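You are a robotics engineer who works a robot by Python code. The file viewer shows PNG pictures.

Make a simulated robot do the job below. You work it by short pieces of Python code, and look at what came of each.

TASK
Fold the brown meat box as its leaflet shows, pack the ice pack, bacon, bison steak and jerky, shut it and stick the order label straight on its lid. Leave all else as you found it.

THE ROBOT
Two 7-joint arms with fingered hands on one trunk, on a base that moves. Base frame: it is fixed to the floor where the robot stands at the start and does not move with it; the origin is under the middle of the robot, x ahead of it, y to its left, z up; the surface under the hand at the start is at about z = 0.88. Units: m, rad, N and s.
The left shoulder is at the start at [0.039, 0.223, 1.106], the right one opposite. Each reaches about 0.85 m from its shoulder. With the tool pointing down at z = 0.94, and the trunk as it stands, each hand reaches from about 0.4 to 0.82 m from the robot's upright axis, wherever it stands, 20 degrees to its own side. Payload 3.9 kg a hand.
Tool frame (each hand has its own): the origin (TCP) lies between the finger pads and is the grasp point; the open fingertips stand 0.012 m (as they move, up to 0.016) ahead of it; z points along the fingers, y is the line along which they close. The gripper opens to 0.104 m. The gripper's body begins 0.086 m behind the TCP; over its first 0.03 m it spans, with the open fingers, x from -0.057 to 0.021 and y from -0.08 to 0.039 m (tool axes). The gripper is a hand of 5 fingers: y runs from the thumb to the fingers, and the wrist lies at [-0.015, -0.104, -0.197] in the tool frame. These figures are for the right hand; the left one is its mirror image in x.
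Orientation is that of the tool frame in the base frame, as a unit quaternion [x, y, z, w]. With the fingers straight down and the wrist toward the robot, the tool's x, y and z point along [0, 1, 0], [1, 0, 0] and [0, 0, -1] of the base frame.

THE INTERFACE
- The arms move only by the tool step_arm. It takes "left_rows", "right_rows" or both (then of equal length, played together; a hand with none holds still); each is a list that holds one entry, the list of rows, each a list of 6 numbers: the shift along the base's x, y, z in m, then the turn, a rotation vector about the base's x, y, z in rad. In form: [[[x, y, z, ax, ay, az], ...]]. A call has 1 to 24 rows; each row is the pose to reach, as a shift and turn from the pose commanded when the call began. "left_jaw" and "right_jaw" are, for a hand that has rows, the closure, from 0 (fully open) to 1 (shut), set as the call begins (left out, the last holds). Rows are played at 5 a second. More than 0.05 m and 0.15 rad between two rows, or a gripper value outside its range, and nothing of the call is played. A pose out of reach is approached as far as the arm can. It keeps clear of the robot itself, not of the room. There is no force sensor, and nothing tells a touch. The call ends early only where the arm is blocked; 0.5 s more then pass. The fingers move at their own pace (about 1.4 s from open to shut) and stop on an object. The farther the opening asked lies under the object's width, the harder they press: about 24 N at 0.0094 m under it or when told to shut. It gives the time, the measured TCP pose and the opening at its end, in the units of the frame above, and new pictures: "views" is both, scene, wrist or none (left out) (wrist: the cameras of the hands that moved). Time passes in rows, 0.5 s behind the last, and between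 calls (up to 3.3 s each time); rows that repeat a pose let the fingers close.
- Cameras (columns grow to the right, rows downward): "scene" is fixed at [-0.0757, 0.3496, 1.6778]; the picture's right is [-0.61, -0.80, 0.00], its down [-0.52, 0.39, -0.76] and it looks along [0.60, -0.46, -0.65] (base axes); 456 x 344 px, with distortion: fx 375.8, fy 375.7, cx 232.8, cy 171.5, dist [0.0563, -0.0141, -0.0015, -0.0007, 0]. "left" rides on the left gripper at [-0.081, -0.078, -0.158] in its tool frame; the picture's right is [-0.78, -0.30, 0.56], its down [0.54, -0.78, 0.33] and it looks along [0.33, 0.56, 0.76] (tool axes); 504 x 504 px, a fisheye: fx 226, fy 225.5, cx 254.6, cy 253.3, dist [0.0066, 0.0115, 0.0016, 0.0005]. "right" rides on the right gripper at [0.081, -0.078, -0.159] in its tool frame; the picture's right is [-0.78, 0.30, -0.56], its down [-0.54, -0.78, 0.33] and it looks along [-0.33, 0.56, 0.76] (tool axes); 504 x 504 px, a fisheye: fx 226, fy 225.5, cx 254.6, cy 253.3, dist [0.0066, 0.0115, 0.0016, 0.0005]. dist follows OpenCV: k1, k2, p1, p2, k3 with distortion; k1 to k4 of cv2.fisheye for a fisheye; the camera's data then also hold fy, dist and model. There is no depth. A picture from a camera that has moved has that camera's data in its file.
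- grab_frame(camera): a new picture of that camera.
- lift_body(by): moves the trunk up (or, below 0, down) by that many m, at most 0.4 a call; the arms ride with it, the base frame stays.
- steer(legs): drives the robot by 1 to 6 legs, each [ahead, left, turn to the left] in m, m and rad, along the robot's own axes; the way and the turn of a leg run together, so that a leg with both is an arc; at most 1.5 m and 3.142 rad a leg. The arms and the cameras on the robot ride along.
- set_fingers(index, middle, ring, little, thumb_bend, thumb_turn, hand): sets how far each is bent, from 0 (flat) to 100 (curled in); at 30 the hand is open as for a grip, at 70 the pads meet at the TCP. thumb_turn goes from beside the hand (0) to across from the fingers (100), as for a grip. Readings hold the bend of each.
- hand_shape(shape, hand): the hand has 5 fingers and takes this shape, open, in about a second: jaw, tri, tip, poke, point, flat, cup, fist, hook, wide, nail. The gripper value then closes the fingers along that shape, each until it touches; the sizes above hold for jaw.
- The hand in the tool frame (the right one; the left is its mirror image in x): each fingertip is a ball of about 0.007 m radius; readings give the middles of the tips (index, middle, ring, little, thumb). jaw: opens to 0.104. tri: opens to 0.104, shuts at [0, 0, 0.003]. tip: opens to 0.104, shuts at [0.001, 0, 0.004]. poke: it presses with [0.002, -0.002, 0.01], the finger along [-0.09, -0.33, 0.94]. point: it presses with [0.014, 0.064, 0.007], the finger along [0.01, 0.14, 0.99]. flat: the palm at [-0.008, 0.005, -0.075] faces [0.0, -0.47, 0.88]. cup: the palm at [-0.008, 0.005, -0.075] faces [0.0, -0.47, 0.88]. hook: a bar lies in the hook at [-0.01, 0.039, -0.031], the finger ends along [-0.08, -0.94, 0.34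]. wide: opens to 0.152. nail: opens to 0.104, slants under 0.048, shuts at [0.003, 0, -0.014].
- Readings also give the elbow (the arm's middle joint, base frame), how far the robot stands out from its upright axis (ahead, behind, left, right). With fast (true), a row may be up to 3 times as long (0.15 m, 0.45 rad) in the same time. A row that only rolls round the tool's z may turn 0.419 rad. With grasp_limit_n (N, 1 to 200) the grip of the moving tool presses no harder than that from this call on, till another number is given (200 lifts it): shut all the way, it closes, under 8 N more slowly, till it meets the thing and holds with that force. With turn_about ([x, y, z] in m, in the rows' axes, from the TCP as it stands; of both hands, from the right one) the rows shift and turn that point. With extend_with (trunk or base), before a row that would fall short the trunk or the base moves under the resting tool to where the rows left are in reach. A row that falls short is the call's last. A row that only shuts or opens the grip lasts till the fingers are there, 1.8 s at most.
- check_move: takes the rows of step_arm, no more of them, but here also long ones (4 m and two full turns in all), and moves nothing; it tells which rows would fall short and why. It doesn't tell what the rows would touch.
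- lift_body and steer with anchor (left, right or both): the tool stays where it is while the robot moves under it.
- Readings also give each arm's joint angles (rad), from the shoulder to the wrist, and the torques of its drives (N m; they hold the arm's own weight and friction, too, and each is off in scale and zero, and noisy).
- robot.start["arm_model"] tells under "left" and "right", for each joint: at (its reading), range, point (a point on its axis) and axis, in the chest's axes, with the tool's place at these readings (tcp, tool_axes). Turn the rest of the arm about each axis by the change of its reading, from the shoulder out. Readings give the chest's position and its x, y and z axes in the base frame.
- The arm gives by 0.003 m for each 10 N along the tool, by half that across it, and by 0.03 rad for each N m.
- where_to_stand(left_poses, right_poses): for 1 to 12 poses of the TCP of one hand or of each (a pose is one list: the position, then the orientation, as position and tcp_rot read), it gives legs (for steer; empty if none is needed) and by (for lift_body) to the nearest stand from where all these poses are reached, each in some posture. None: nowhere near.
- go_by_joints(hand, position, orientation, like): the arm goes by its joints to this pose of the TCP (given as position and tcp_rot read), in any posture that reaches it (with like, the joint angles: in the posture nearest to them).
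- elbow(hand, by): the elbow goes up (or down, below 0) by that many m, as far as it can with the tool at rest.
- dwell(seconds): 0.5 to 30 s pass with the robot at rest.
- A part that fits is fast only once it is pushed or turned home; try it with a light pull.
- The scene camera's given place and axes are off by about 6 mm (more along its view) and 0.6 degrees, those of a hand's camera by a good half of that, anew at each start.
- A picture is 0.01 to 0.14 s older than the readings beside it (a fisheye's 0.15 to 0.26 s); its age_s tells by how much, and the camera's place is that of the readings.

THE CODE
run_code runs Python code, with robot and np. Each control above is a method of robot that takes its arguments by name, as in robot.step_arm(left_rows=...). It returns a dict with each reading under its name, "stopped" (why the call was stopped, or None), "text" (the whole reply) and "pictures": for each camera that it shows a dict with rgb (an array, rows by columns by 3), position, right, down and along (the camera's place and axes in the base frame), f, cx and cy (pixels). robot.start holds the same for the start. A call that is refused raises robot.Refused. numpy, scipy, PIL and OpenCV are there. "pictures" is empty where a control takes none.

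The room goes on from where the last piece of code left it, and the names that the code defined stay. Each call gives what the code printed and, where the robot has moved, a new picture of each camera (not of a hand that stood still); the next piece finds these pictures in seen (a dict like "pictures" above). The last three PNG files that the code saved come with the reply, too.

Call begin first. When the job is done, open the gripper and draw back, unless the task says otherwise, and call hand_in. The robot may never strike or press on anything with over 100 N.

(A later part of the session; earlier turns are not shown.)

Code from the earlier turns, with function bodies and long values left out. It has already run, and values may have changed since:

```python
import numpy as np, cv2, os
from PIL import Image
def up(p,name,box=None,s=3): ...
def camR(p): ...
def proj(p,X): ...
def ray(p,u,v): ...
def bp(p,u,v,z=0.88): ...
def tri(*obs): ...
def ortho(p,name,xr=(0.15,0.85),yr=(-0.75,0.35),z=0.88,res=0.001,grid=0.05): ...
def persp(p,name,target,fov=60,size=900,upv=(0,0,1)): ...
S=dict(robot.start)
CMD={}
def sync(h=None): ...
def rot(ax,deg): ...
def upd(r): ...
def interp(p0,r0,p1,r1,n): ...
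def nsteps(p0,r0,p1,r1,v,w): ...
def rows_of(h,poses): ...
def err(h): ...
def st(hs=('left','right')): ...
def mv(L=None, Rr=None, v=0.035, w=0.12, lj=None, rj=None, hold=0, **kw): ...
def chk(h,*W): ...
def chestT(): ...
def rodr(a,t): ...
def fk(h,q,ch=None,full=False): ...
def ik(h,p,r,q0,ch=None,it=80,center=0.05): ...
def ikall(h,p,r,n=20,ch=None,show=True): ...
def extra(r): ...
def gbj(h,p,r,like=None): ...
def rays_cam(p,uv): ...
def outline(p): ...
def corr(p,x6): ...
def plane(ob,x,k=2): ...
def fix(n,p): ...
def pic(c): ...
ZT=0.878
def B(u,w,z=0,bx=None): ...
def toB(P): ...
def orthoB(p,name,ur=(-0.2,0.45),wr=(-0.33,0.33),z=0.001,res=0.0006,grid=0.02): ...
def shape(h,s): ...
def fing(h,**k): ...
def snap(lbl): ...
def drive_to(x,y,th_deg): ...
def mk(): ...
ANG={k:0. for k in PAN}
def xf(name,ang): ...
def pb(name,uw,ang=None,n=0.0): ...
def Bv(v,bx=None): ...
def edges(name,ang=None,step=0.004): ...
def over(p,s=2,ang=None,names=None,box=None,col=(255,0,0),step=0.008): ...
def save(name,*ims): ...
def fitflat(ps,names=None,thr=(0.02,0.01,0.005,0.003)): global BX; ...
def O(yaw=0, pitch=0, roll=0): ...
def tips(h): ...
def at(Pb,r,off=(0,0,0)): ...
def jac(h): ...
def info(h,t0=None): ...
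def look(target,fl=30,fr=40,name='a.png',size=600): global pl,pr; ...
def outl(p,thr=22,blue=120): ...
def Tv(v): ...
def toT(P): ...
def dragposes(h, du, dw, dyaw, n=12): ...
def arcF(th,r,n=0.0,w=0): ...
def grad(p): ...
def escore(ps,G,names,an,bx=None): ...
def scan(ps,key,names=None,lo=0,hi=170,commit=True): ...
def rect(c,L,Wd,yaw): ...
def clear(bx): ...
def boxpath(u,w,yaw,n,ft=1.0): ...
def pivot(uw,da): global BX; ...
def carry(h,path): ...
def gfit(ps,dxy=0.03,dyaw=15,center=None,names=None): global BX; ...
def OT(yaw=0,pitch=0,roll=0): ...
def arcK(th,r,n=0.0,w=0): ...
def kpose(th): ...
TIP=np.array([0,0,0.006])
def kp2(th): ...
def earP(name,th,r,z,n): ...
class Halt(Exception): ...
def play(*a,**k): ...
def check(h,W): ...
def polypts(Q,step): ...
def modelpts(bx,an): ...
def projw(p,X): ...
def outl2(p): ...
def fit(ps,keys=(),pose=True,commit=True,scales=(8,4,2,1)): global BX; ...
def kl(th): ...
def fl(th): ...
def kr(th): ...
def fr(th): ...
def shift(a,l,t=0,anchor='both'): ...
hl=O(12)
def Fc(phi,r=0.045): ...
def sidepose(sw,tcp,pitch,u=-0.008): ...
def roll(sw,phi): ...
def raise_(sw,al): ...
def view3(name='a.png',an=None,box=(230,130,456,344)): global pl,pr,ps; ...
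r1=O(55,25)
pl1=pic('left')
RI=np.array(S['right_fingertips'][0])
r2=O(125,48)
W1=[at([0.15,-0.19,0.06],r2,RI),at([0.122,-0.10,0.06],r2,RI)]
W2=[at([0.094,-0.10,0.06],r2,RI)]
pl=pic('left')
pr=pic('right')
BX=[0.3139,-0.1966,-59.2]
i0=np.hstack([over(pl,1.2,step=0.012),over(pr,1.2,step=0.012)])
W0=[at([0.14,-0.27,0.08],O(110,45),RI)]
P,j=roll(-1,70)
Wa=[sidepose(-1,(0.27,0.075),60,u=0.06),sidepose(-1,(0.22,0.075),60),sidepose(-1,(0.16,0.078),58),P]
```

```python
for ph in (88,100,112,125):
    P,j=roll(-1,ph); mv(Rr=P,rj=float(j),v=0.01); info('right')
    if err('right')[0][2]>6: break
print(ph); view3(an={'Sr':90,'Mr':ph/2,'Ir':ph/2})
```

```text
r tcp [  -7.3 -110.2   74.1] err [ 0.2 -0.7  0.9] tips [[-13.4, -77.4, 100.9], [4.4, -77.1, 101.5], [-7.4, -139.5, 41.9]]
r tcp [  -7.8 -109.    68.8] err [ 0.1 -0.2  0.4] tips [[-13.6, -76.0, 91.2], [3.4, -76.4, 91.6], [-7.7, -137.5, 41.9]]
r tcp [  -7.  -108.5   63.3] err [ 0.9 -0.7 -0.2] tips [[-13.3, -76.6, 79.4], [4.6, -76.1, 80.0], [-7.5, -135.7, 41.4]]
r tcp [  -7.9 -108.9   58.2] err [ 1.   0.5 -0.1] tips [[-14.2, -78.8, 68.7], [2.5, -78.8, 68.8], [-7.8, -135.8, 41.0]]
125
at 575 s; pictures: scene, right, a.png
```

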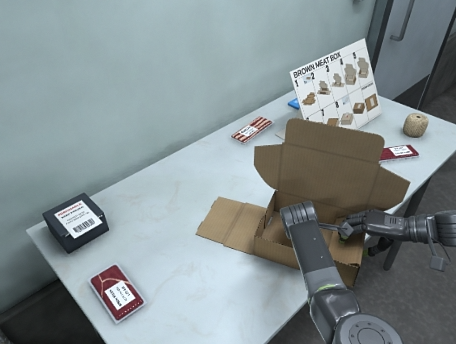

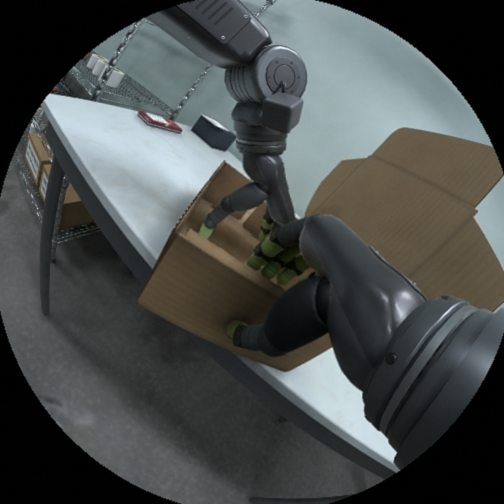

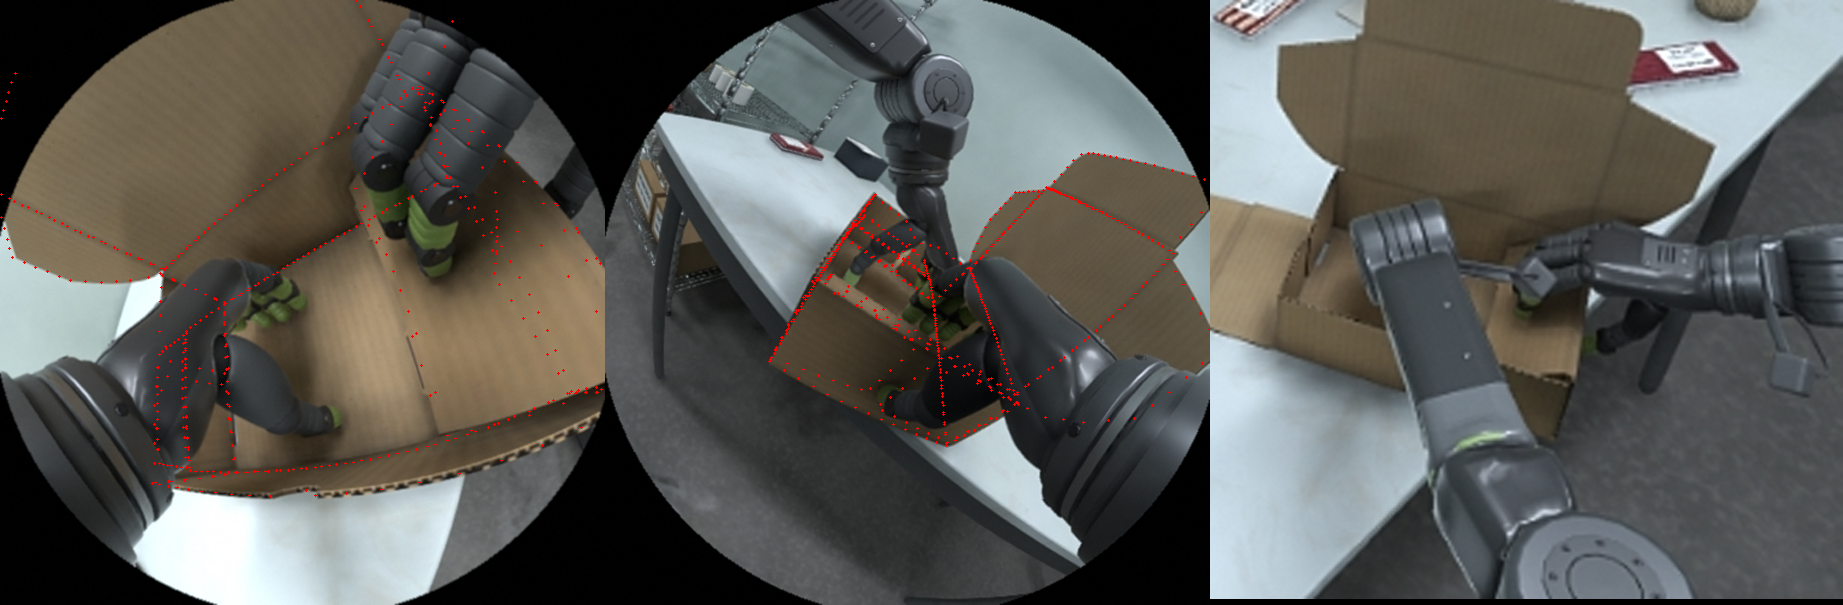

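```python
check('right',[roll(-1,p)[0] for p in (138,150,160,170,180)])
for ph in (138,150,160,170,180):
    P,j=roll(-1,ph); mv(Rr=P,rj=float(j),v=0.01); info('right'); print(ph,S['right_opening'])
    if err('right')[0][2]>8: break
view3(an={'Sr':90,'Mr':ph/2,'Ir':ph/2})
```

```text
r tcp [  -6.9 -111.1   55.1] err [ 1.4 -0.4  1.5] tips [[-12.7, -84.3, 61.2], [4.0, -83.8, 62.1], [-7.5, -135.4, 42.6]]
138 0.0428
r tcp [  -7.4 -114.1   49.6] err [ 1.  -0.1 -0.2] tips [[-13.5, -90.2, 52.5], [3.4, -89.3, 52.3], [-8.1, -135.6, 41.3]]
150 0.0374
r tcp [  -7.3 -118.7   47.6] err [-0.4 -1.   0.4] tips [[-13.2, -100.3, 47.2], [2.7, -100.8, 48.4], [-6.7, -135.6, 41.5]]
160 0.0287
r tcp [  -7.5 -121.9   46. ] err [-0.4 -0.8  0.8] tips [[-11.9, -109.0, 45.3], [3.4, -107.3, 44.7], [-7.1, -135.3, 44.3]]
170 0.0211
r tcp [  -7.4 -126.8   44. ] err [-1.5 -1.6  0.3] tips [[-13.1, -116.6, 40.7], [4.1, -115.3, 42.3], [-7.1, -136.1, 42.6]]
180 0.0148
at 579 s; pictures: scene, right, a.png
```

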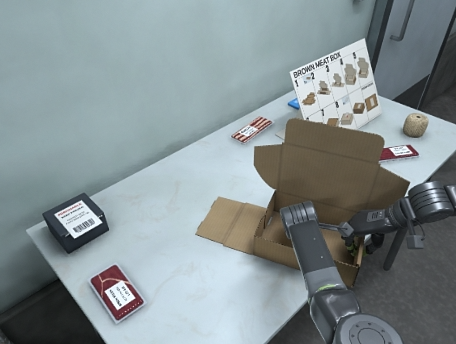

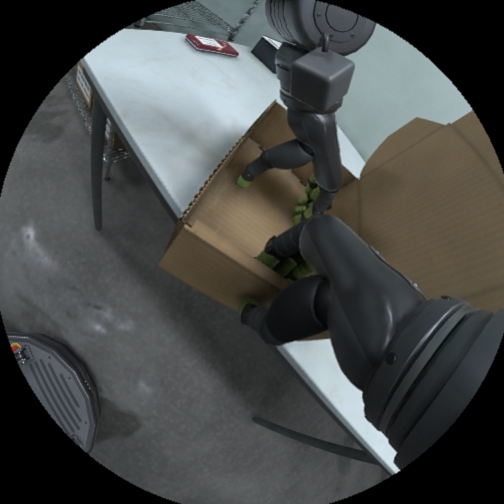

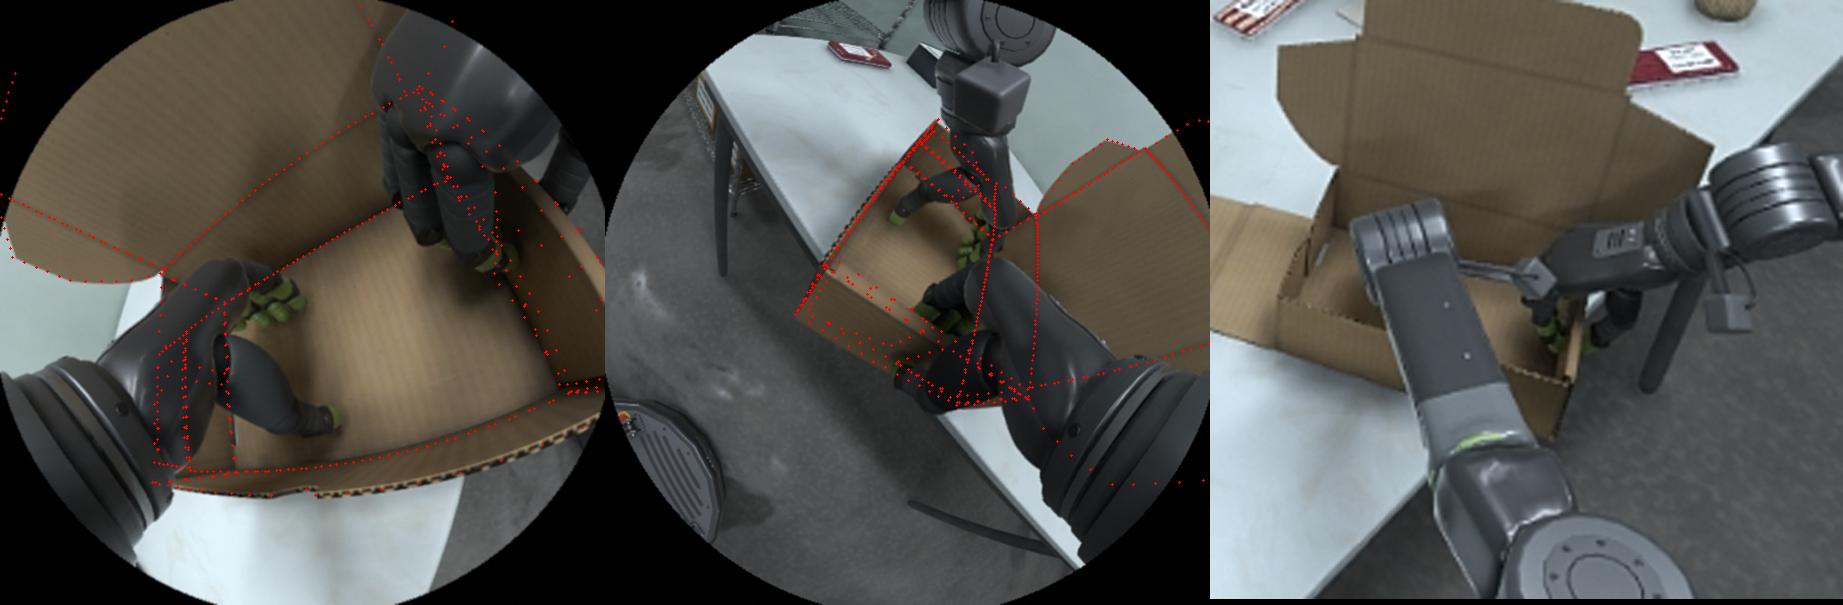

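```python
mv(Rr=(None,None),rj=1,hold=5); print(S['right_opening']); info('right')
mv(Rr=(None,None),rj=0.75,hold=3); mv(Rr=(None,None),rj=0.5,hold=3); info('right')
robot.dwell(seconds=1)
view3(an={'Sr':90,'Mr':90,'Ir':90})
```

```text
0.0125
r tcp [  -7.7 -126.8   44.1] err [-1.6 -1.3  0.4] tips [[-12.5, -117.2, 42.4], [3.8, -115.2, 42.3], [-7.4, -136.0, 42.7]]
r tcp [  -6.8 -123.6   43.9] err [ 1.6 -0.4  0.2] tips [[-13.6, -91.3, 39.3], [4.4, -89.0, 39.5], [-5.8, -157.6, 41.5]]
at 585 s; pictures: scene, right, a.png
```

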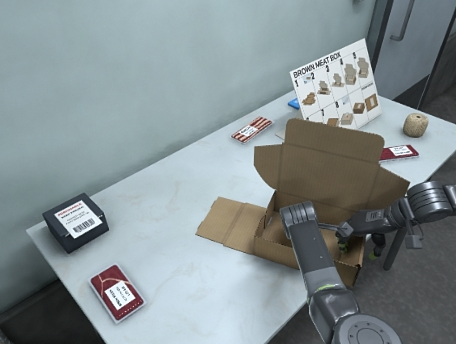

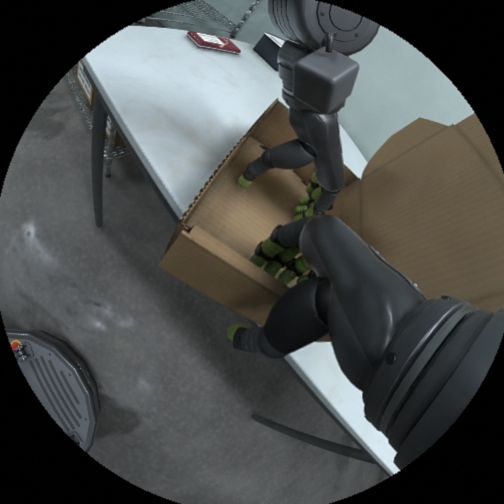

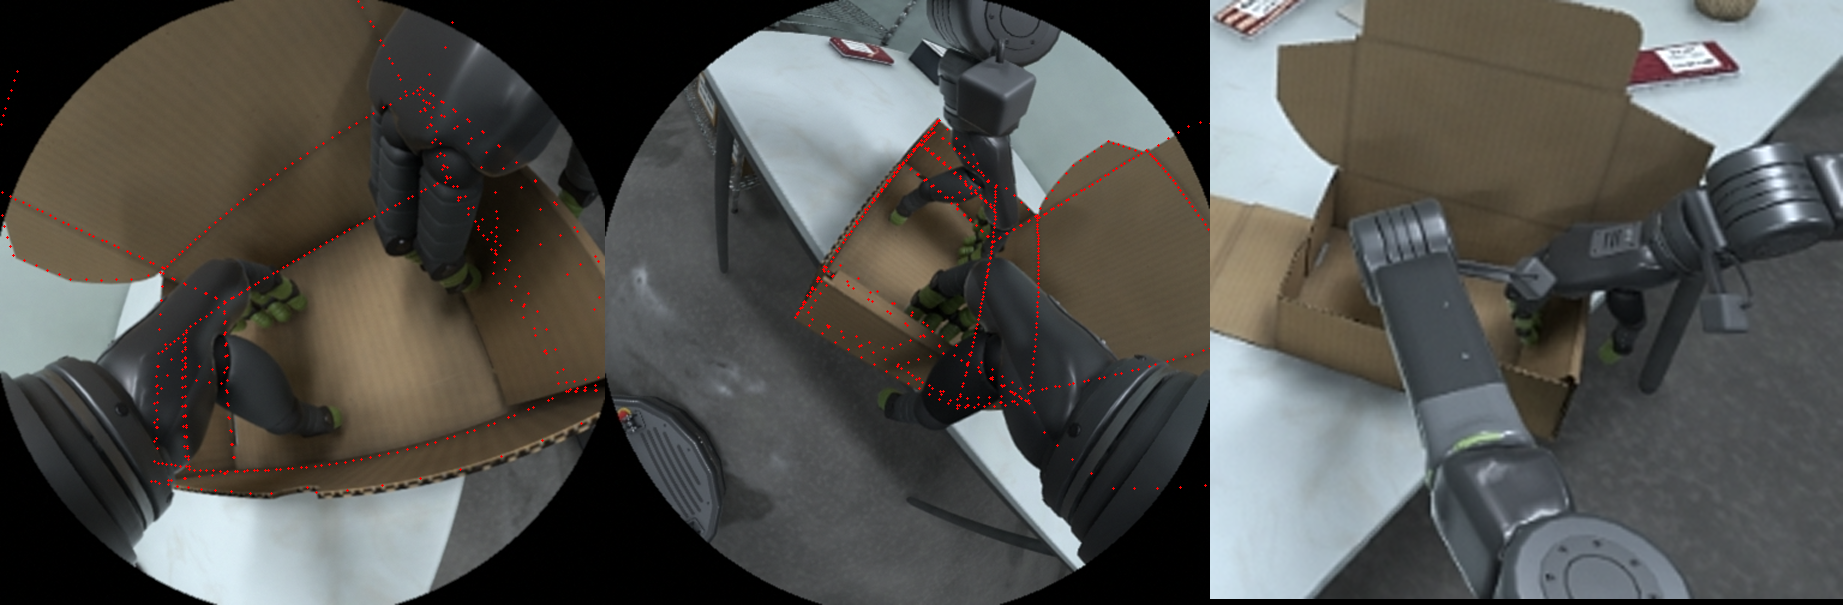

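```python
mv(Rr=sidepose(-1,(0.1245,0.027),0),v=0.008)
mv(Rr=(None,None),rj=1,hold=7); print(S['right_opening']); info('right')
pl=pic('left'); pr=pic('right')
q=persp(pl,None,Bv([-0.03,-0.12,0.035]),fov=60,size=900,upv=(0,0,1)); q2=persp(pr,None,Bv([-0.06,-0.125,0.07]),fov=50,size=900)
save('a.png',over(q,1,{'Sr':90,'Mr':90,'Ir':90},['Ir','floor','Mr'],step=0.006),over(q2,1,{'Sr':90,'Mr':90,'Ir':90},['Sr','Mr'],step=0.006))
```

```text
0.0172
r tcp [  -8.2 -124.3   29. ] err [ 0.1  0.3 -1. ] tips [[-14.8, -106.4, 25.2], [2.6, -105.0, 27.6], [-9.4, -125.4, 29.5]]
at 590 s; pictures: scene, right, a.png
```

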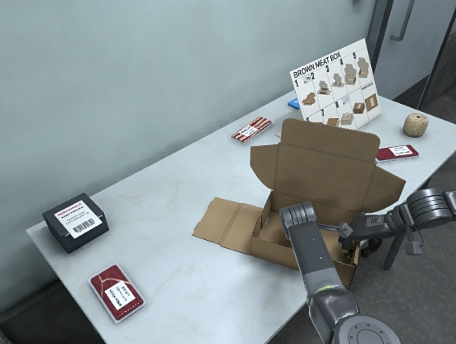

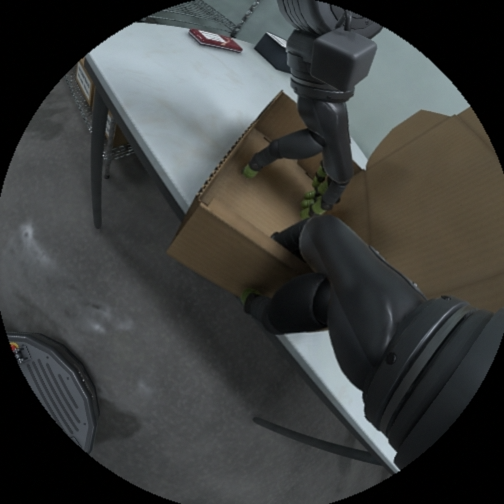

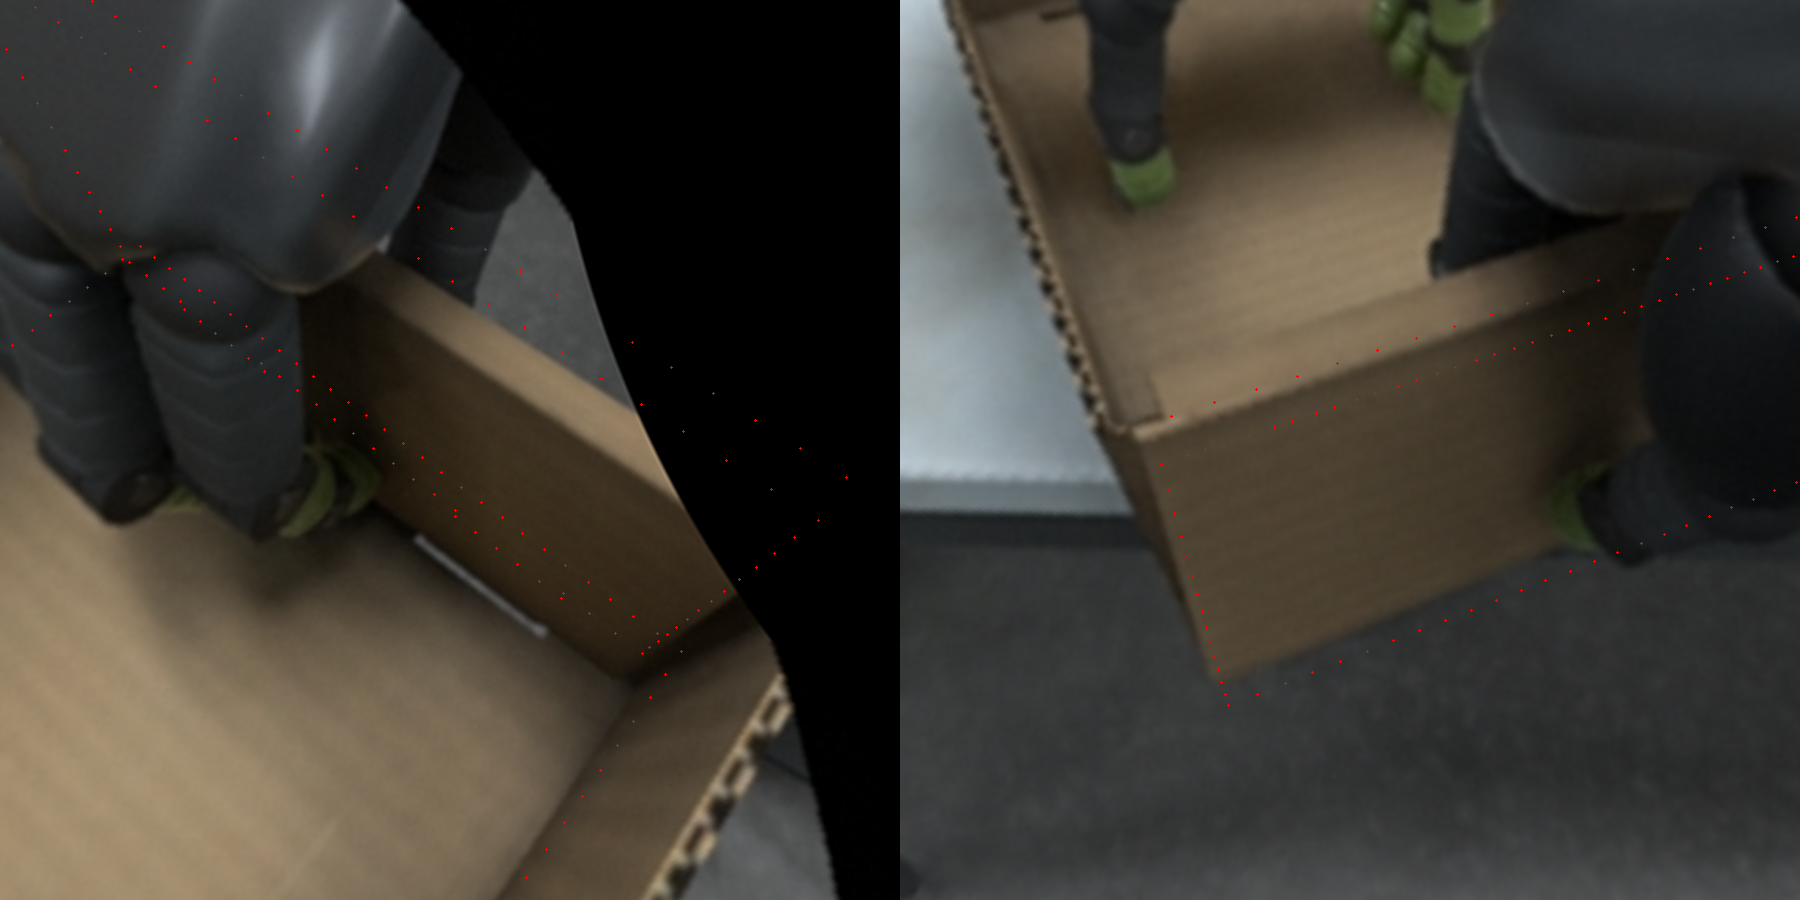

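```python
mv(Rr=(None,None),rj=0.75,hold=3); mv(Rr=(None,None),rj=0.5,hold=3); info('right')
robot.dwell(seconds=1)
pl=pic('left'); pr=pic('right')
q=persp(pl,None,Bv([-0.03,-0.11,0.035]),fov=60,size=700,upv=(0,0,1)); q2=persp(pr,None,Bv([-0.06,-0.115,0.07]),fov=50,size=700)
save('a.png',q['rgb'],q2['rgb'])
```

```text
r tcp [  -7.7 -123.4   30.3] err [1.1 0.3 0.3] tips [[-13.7, -89.9, 26.4], [3.6, -89.8, 26.6], [-7.4, -157.3, 27.5]]
at 595 s; pictures: scene, right, a.png
```

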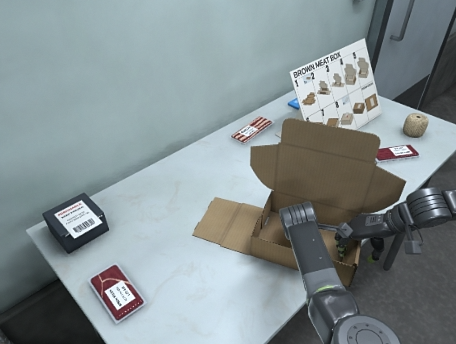

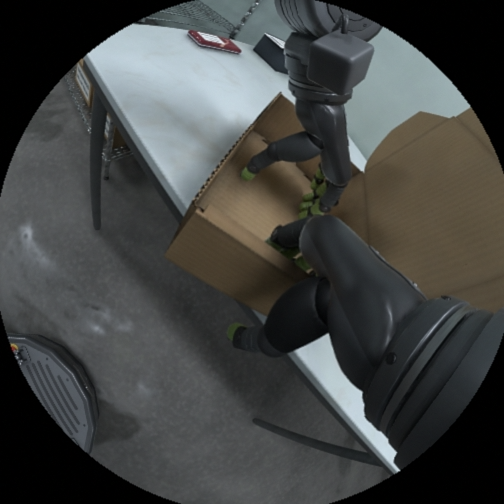

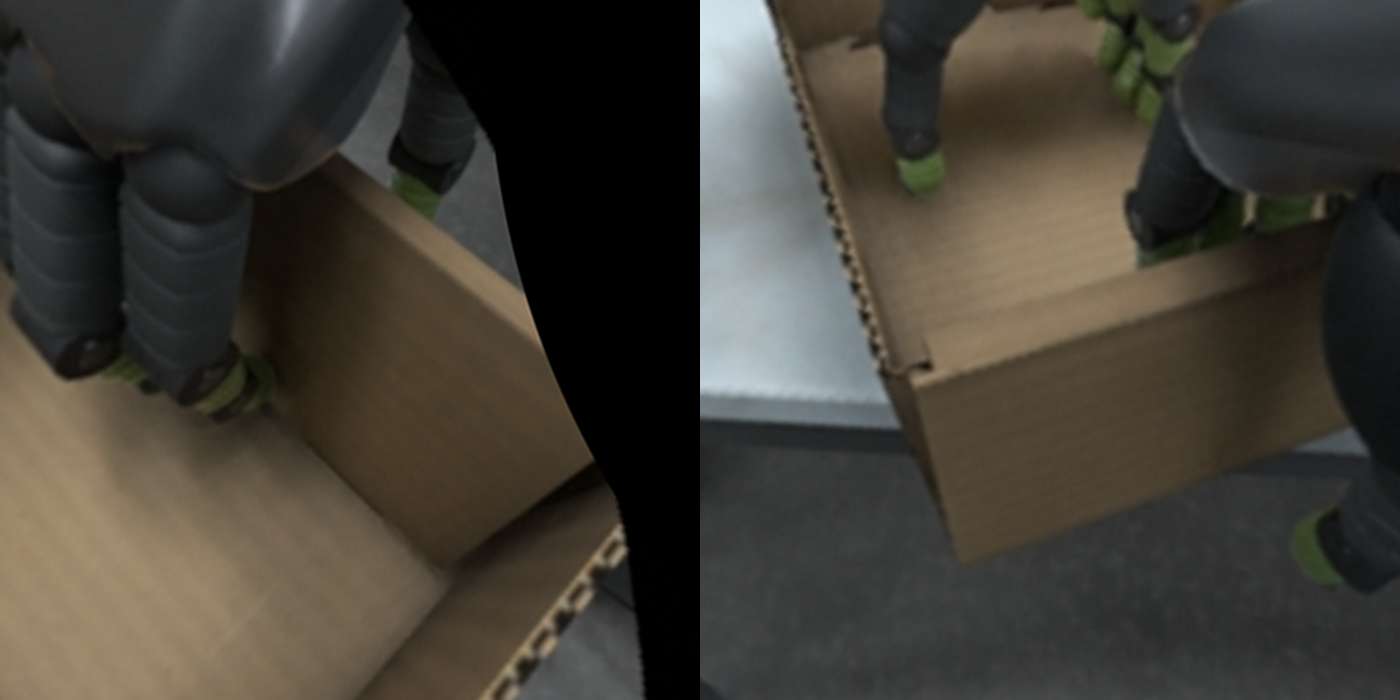

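```python
mv(Rr=sidepose(-1,(0.105,0.045),10),rj=0.3,v=0.008); robot.dwell(seconds=0.5); info('right')
pa=pic('left')
mv(Rr=[sidepose(-1,(0.10,0.09),25),sidepose(-1,(0.12,0.15),30)],v=0.012); robot.dwell(seconds=1)
pl=pic('left'); pr=pic('right')
save('a.png',persp(pa,None,Bv([-0.03,-0.09,0.02]),fov=45,size=650)['rgb'],persp(pl,None,Bv([-0.02,-0.08,0.04]),fov=65,size=650)['rgb'],persp(pr,None,Bv([-0.02,-0.11,0.05]),fov=55,size=650)['rgb'])
```

```text
r tcp [  -7.9 -103.8   49.4] err [1.5 0.8 1.4] tips [[-14.2, -60.0, 52.2], [3.1, -59.8, 53.4], [-7.9, -147.3, 39.4]]
at 601 s; pictures: scene, right, a.png
```

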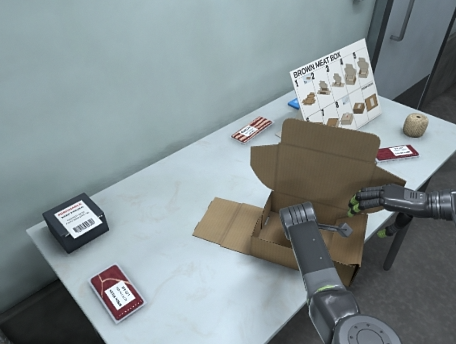

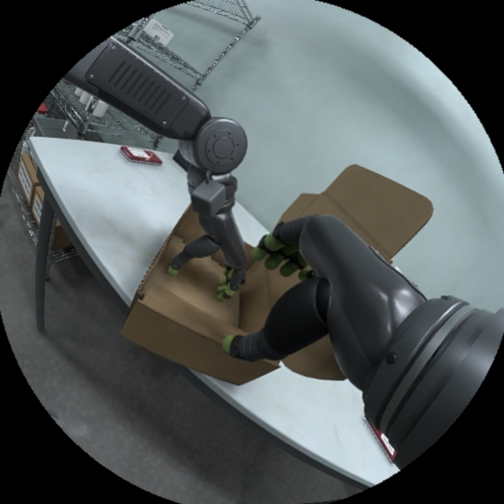

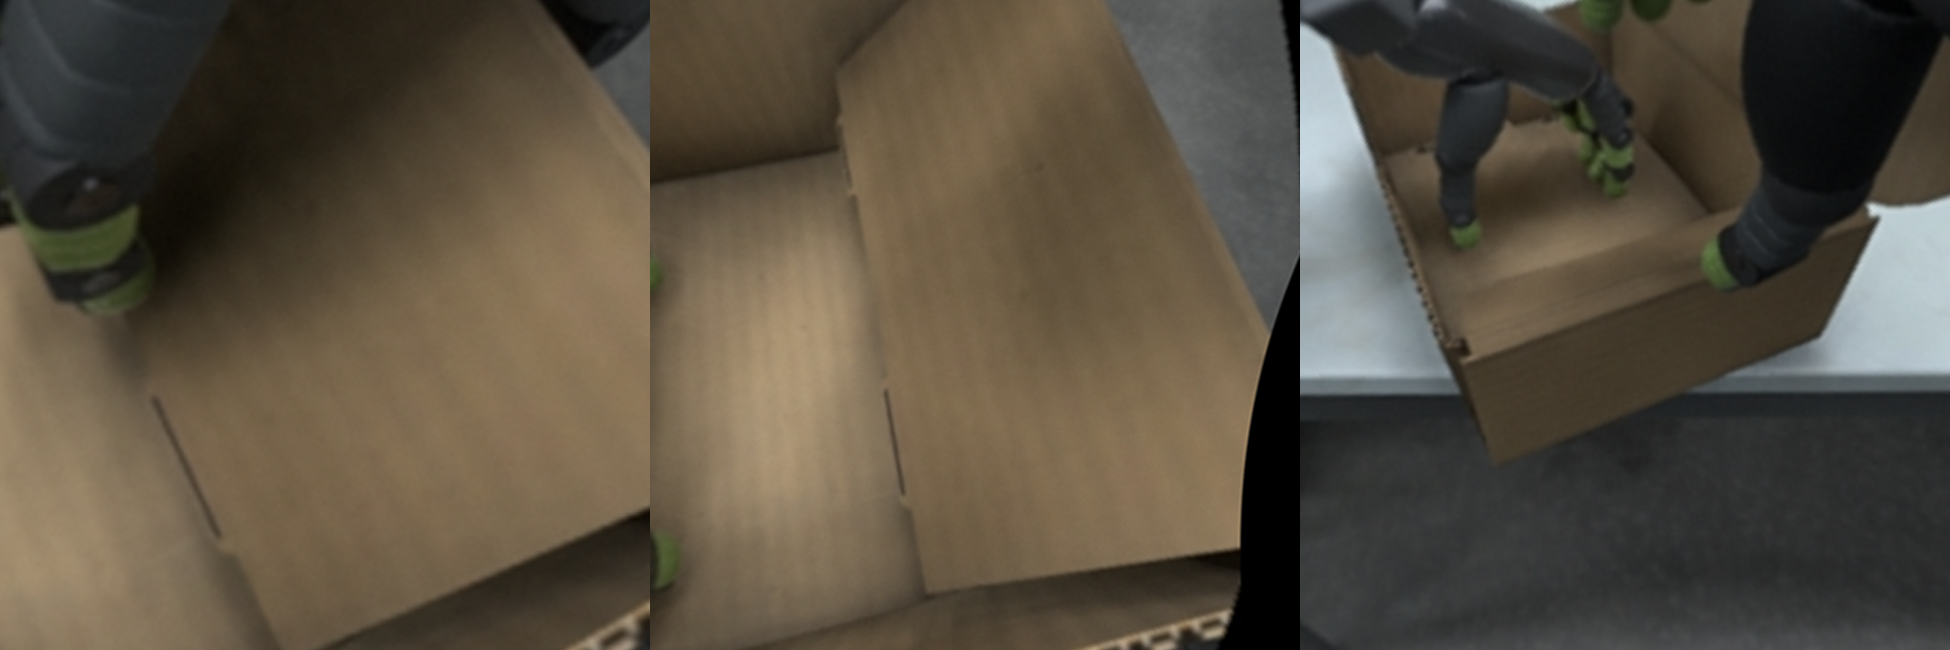

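```python
ANG.update(Sr=87,Mr=68,Ir=68,Kr=90,Fr=90,K=90,F=89)
P=Bv([0,0.009,0]); BX=[P[0],P[1],BX[2]]; fit([pl,pr],['D'],scales=(6,3,2,1)); info('left')
i0=np.hstack([over(pl,1.2,step=0.01),over(pr,1.2,step=0.01)]); Image.fromarray(i0).save('b.png')
def zoomL(): return persp(pic('left'),None,Bv([-0.045,-0.12,0.005]),fov=22,size=480)['rgb']
P,j=roll(-1,112); mv(Rr=P,rj=float(j),v=0.015)
for ph in (135,150,162,172,180):
    P,j=roll(-1,ph); mv(Rr=P,rj=float(j),v=0.01)
mv(Rr=(None,None),rj=1,hold=3); info('right'); print(S['right_opening']); robot.dwell(seconds=0.5); Z=[zoomL()]
mv(Rr=sidepose(-1,(0.1245,0.030),0),v=0.002); info('right'); print(S['right_opening']); robot.dwell(seconds=0.5); Z.append(zoomL())
robot.dwell(seconds=15); Z.append(zoomL())
mv(Rr=(None,None),rj=0.78,hold=3); robot.dwell(seconds=0.5); Z.append(zoomL()); info('right')
save('a.png',*Z)
```

```text
fit [  0.3172  -0.1888 -58.6535] {'D': 0.9} n 971 rms 0.57
l tcp [-7.3 19.3 16. ] err [ 4.   4.1 19. ] tips [[41.8, 19.5, 11.9], [38.2, 38.1, 12.7], [-55.6, 16.7, 13.0]]
r tcp [  -8.2 -123.5   44.7] err [0.9 0.8 1. ] tips [[-12.7, -114.8, 42.1], [1.9, -114.1, 42.3], [-8.1, -133.9, 43.0]]
0.0081
r tcp [  -8.3 -124.7   43.4] err [-0.3  0.2 10.4] tips [[-12.9, -116.0, 40.9], [1.9, -116.7, 40.3], [-8.1, -135.1, 41.5]]
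0.0077
r tcp [  -8.2 -123.5   34.2] err [0.8 0.7 1.2] tips [[-14.5, -105.5, 29.9], [2.4, -104.5, 30.0], [-8.3, -142.7, 31.6]]
at 628 s; pictures: scene, right, b.png, a.png
```

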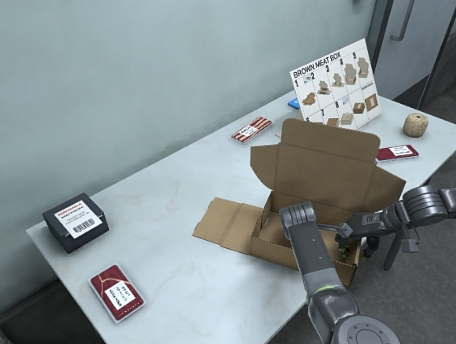

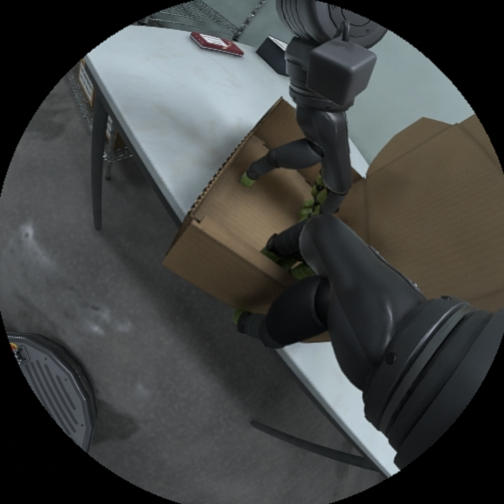

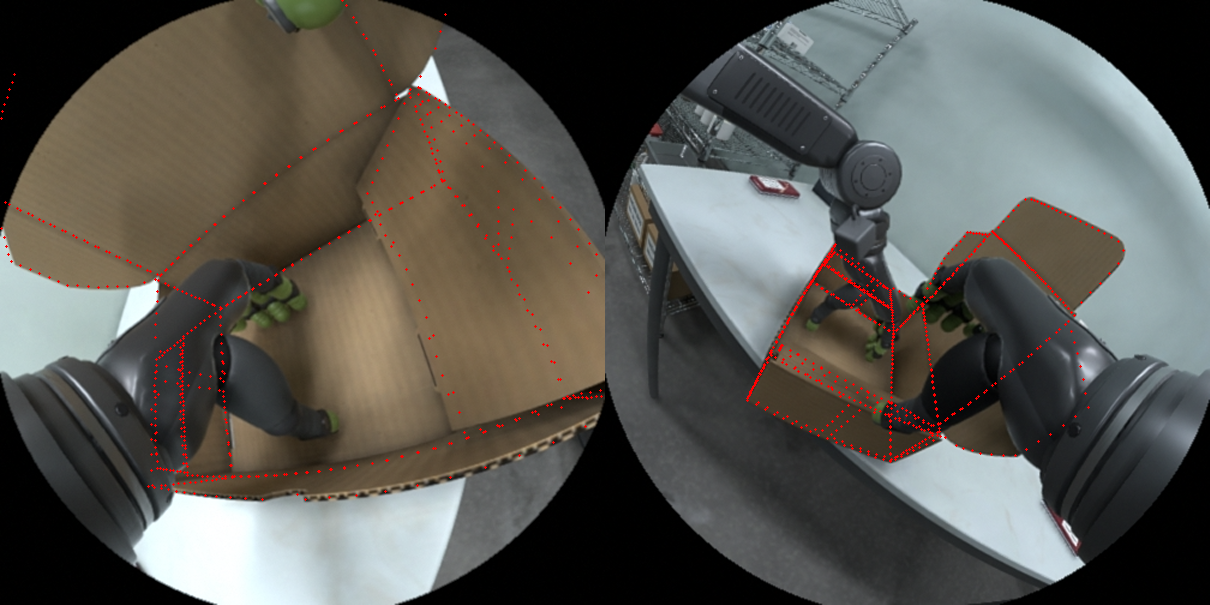

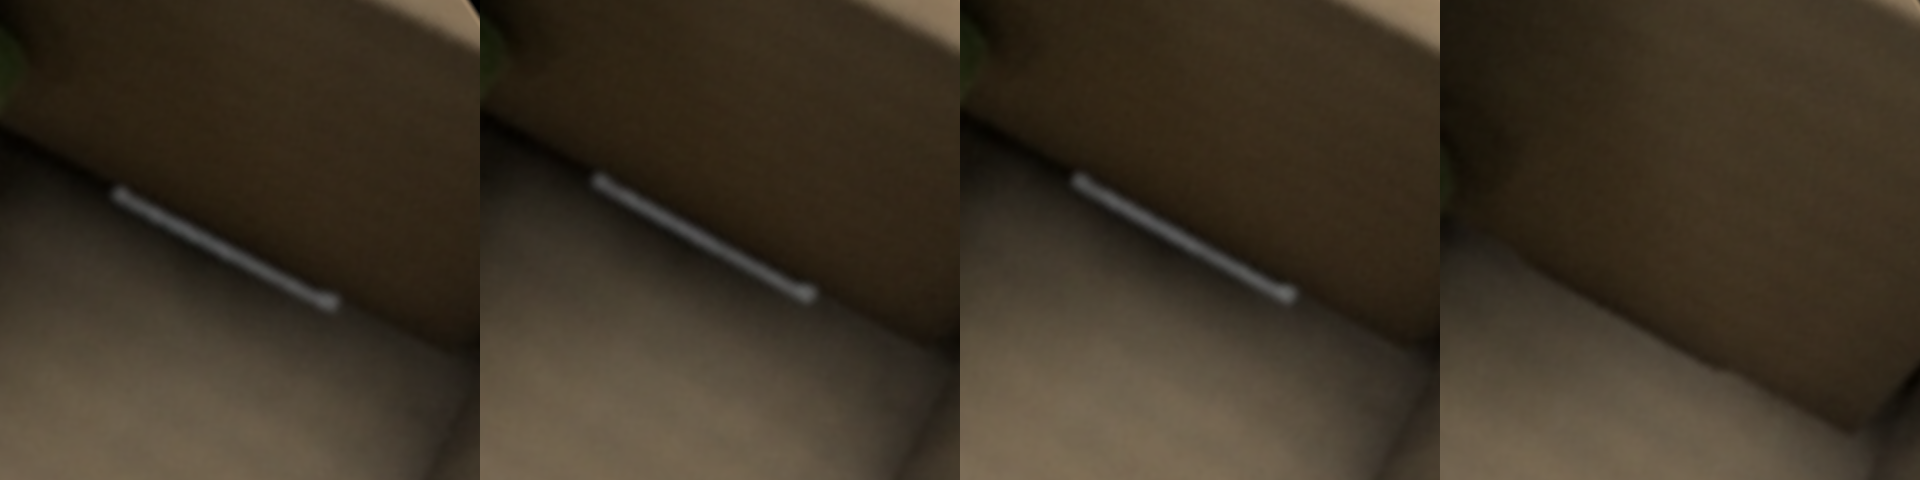

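```python
mv(Rr=sidepose(-1,(0.1245,0.045),0,u=0.018),v=0.01); mv(Rr=(None,None),rj=1,hold=4); info('right'); print(S['right_opening'])
mv(L=(CMD['left'][0]+[0,0,0.05],None),v=0.02); robot.dwell(seconds=0.5)
pl=pic('left'); pr=pic('right'); print(toB(pl['position']),toB(pr['position']))
ANG.update(Sr=90,Mr=90,Ir=90); fit([pl,pr],scales=(3,2,1))
U=Bv([1,0,0])-Bv([0,0,0])
ql=persp(pl,None,Bv([-0.06,-0.124,0.085]),fov=40,size=800,upv=U); qr=persp(pr,None,Bv([-0.065,-0.124,0.085]),fov=30,size=800,upv=U)
save('a.png',over(ql,1,None,['Mr','Sr','F'],step=0.004),over(qr,1,None,['Mr','Sr','F'],step=0.004))
```

```text
r tcp [  18.7 -126.2   46.3] err [-1.1 -1.5 -1.7] tips [[12.4, -114.3, 44.9], [29.8, -114.0, 44.1], [18.3, -134.2, 45.1]]
0.0127
[-0.06790533 -0.07879581  0.20915265] [-0.06546906 -0.20139361  0.20695063]
fit [  0.325   -0.1909 -60.9022] {} n 863 rms 0.64
at 633 s; pictures: scene, right, left, a.png
```

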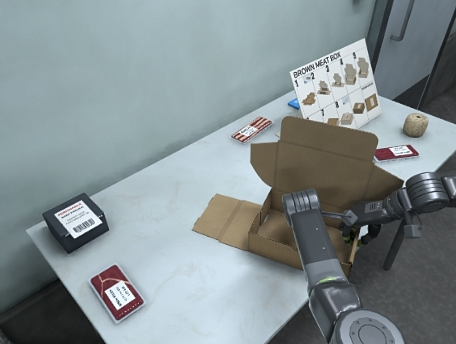

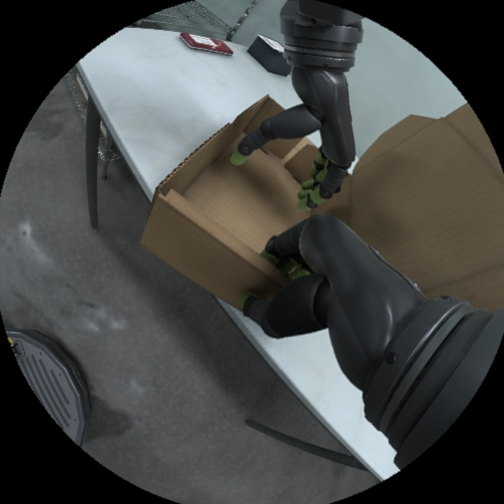

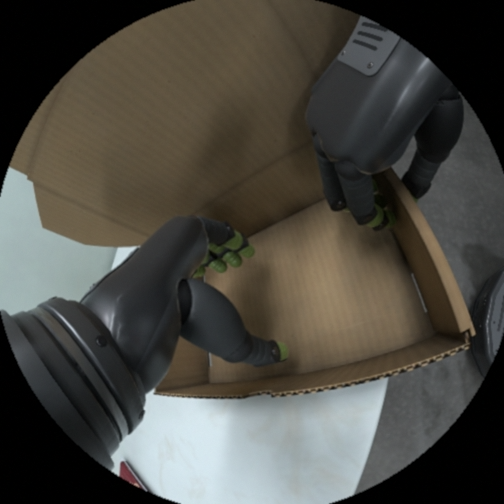

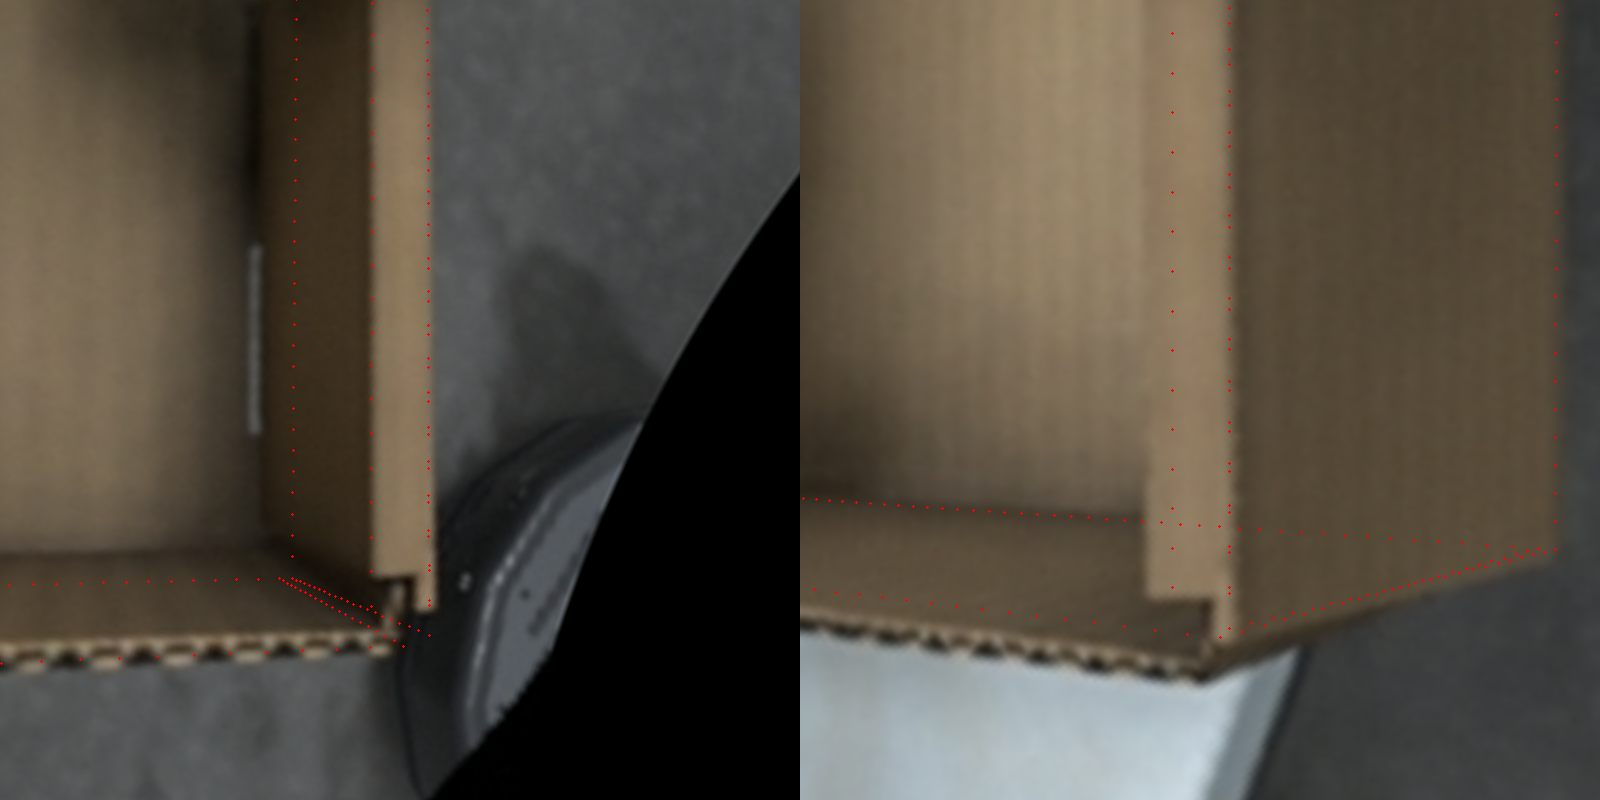

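```python
print(toT([BX[0],BX[1],ZT]))
hl=O(12); Wl=[at([0.004,0.035,0.035],hl),at([0.004,0.035,-0.003],hl)]; check('left',Wl); mv(L=Wl,v=0.015); info('left')
mv(Rr=sidepose(-1,(0.105,0.05),10,u=0.012),rj=0.3,v=0.008,hold=2); mv(Rr=sidepose(-1,(0.11,0.115),5,u=0.012),v=0.012)
shape('right','tip'); mv(Rr=(None,None),rj=0.4,hold=4); print(S['right_fingertips'],S['right_bend'],S['right_opening'])
pl=pic('left'); pr=pic('right'); ANG.update(Sr=87,Mr=60,Ir=78); fit([pl,pr],scales=(3,2,1))
save('a.png',persp(pl,None,Bv([0.02,-0.11,0.10]),fov=70,size=700)['rgb'],over(pr,1.4,step=0.012))
```

```text
[ 0.11054701 -0.03320068  0.        ]
l tcp [ 5.5 35.9 15.3] err [ 1.4 -0.9 18.3] tips [[54.8, 40.7, 11.6], [49.0, 56.0, 13.3], [-44.7, 24.7, 12.2]]
[[0.0003, 0.038, 0.004], [-0.0089, -0.0039, -0.0478], [-0.0246, -0.0078, -0.0552], [-0.0364, -0.008, -0.0614], [0.0001, -0.0382, 0.0024]] [46.0, 93.0, 95.0, 96.0, 46.0, 100.0] 0.0625
fit [  0.3251  -0.1907 -61.3068] {} n 921 rms 0.63
at 642 s; pictures: scene, right, left, a.png
```

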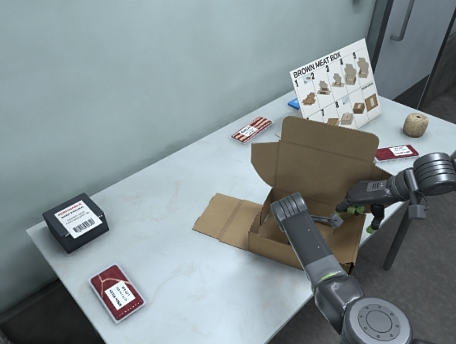

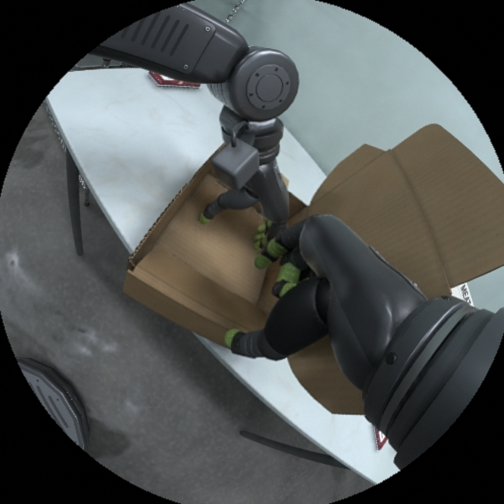

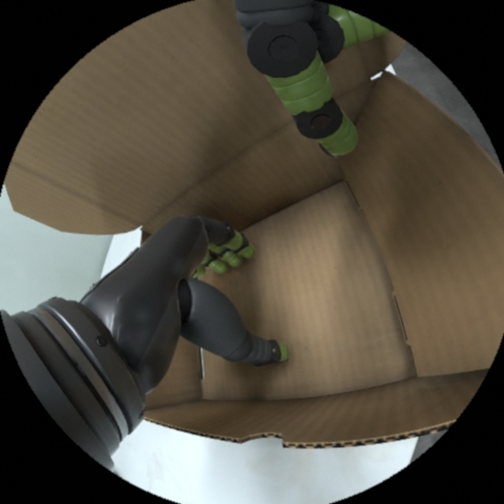

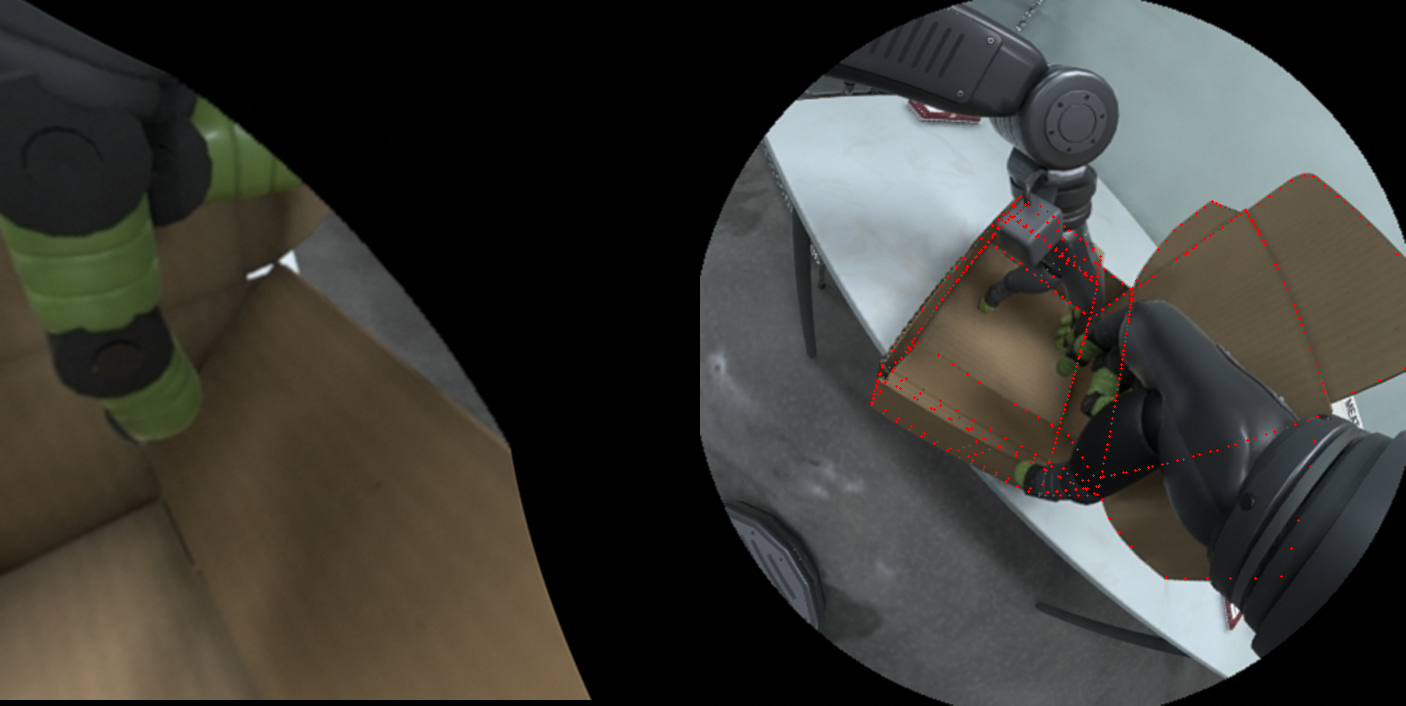

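```python
mv(Rr=sidepose(-1,(0.116,0.068),0,u=0.012),v=0.008); info('right')
mv(Rr=sidepose(-1,(0.121,0.066),0,u=0.012),rj=0.65,v=0.008,hold=1)
mv(Rr=sidepose(-1,(0.124,0.066),0,u=0.012),rj=0.88,v=0.008,hold=2); info('right'); print(S['right_opening'])
robot.dwell(seconds=0.5); Z=[zoomL()]; t0r=np.array(S['right_joint torques'])
for z in (0.060,0.054,0.048,0.042):
    mv(Rr=sidepose(-1,(0.124,z),0,u=0.012),v=0.004); info('right',t0r); print(S['right_opening'])
    if z in (0.054,0.042): Z.append(zoomL())
    if err('right')[0][2]>17: break
save('a.png',*Z,persp(pic('left'),None,Bv([0.02,-0.12,0.07]),fov=45,size=480)['rgb'])
```

```text
r tcp [  12.9 -113.7   71.7] err [2.5 0.3 0.7] tips [[12.4, -75.7, 67.5], [21.8, -117.3, 119.5], [13.0, -151.9, 69.5]]
r tcp [  13.4 -122.6   69.6] err [ 1.9 -0.6  0.6] tips [[12.5, -102.7, 66.4], [23.0, -126.6, 120.3], [12.7, -140.2, 67.4]]
0.0295
r tcp [  13.3 -124.7   65.7] err [-0.  -1.5  2.7] tips [[11.5, -115.5, 63.8], [22.0, -128.1, 119.4], [12.4, -134.6, 64.4]] dT [-0.5 -0.2 -0.4 -0.4 -0.4  0.5  0. ]
0.0173
r tcp [  12.  -124.4   62.1] err [-0.3 -0.2  5.1] tips [[10.2, -114.7, 59.2], [21.0, -126.4, 120.1], [11.1, -134.3, 60.8]] dT [-2.2 -0.4 -2.  -0.7 -0.5  0.2  0. ]
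0.0146
r tcp [  11.8 -124.5   58. ] err [-0.5 -0.1  7. ] tips [[10.6, -115.6, 55.4], [20.7, -126.4, 118.2], [11.0, -136.7, 56.2]] dT [-4.2 -0.1 -4.  -1.3 -0.1 -0.3 -0. ]
0.0126
r tcp [  13.2 -122.6   58.1] err [ 1.8 -0.4 13.1] tips [[11.5, -108.9, 54.6], [20.8, -127.0, 117.1], [13.0, -137.6, 55.2]] dT [-8.2 -0.3 -7.6 -0.7  0.8 -1.1  0. ]
0.0143
at 650 s; pictures: scene, right, a.png
```

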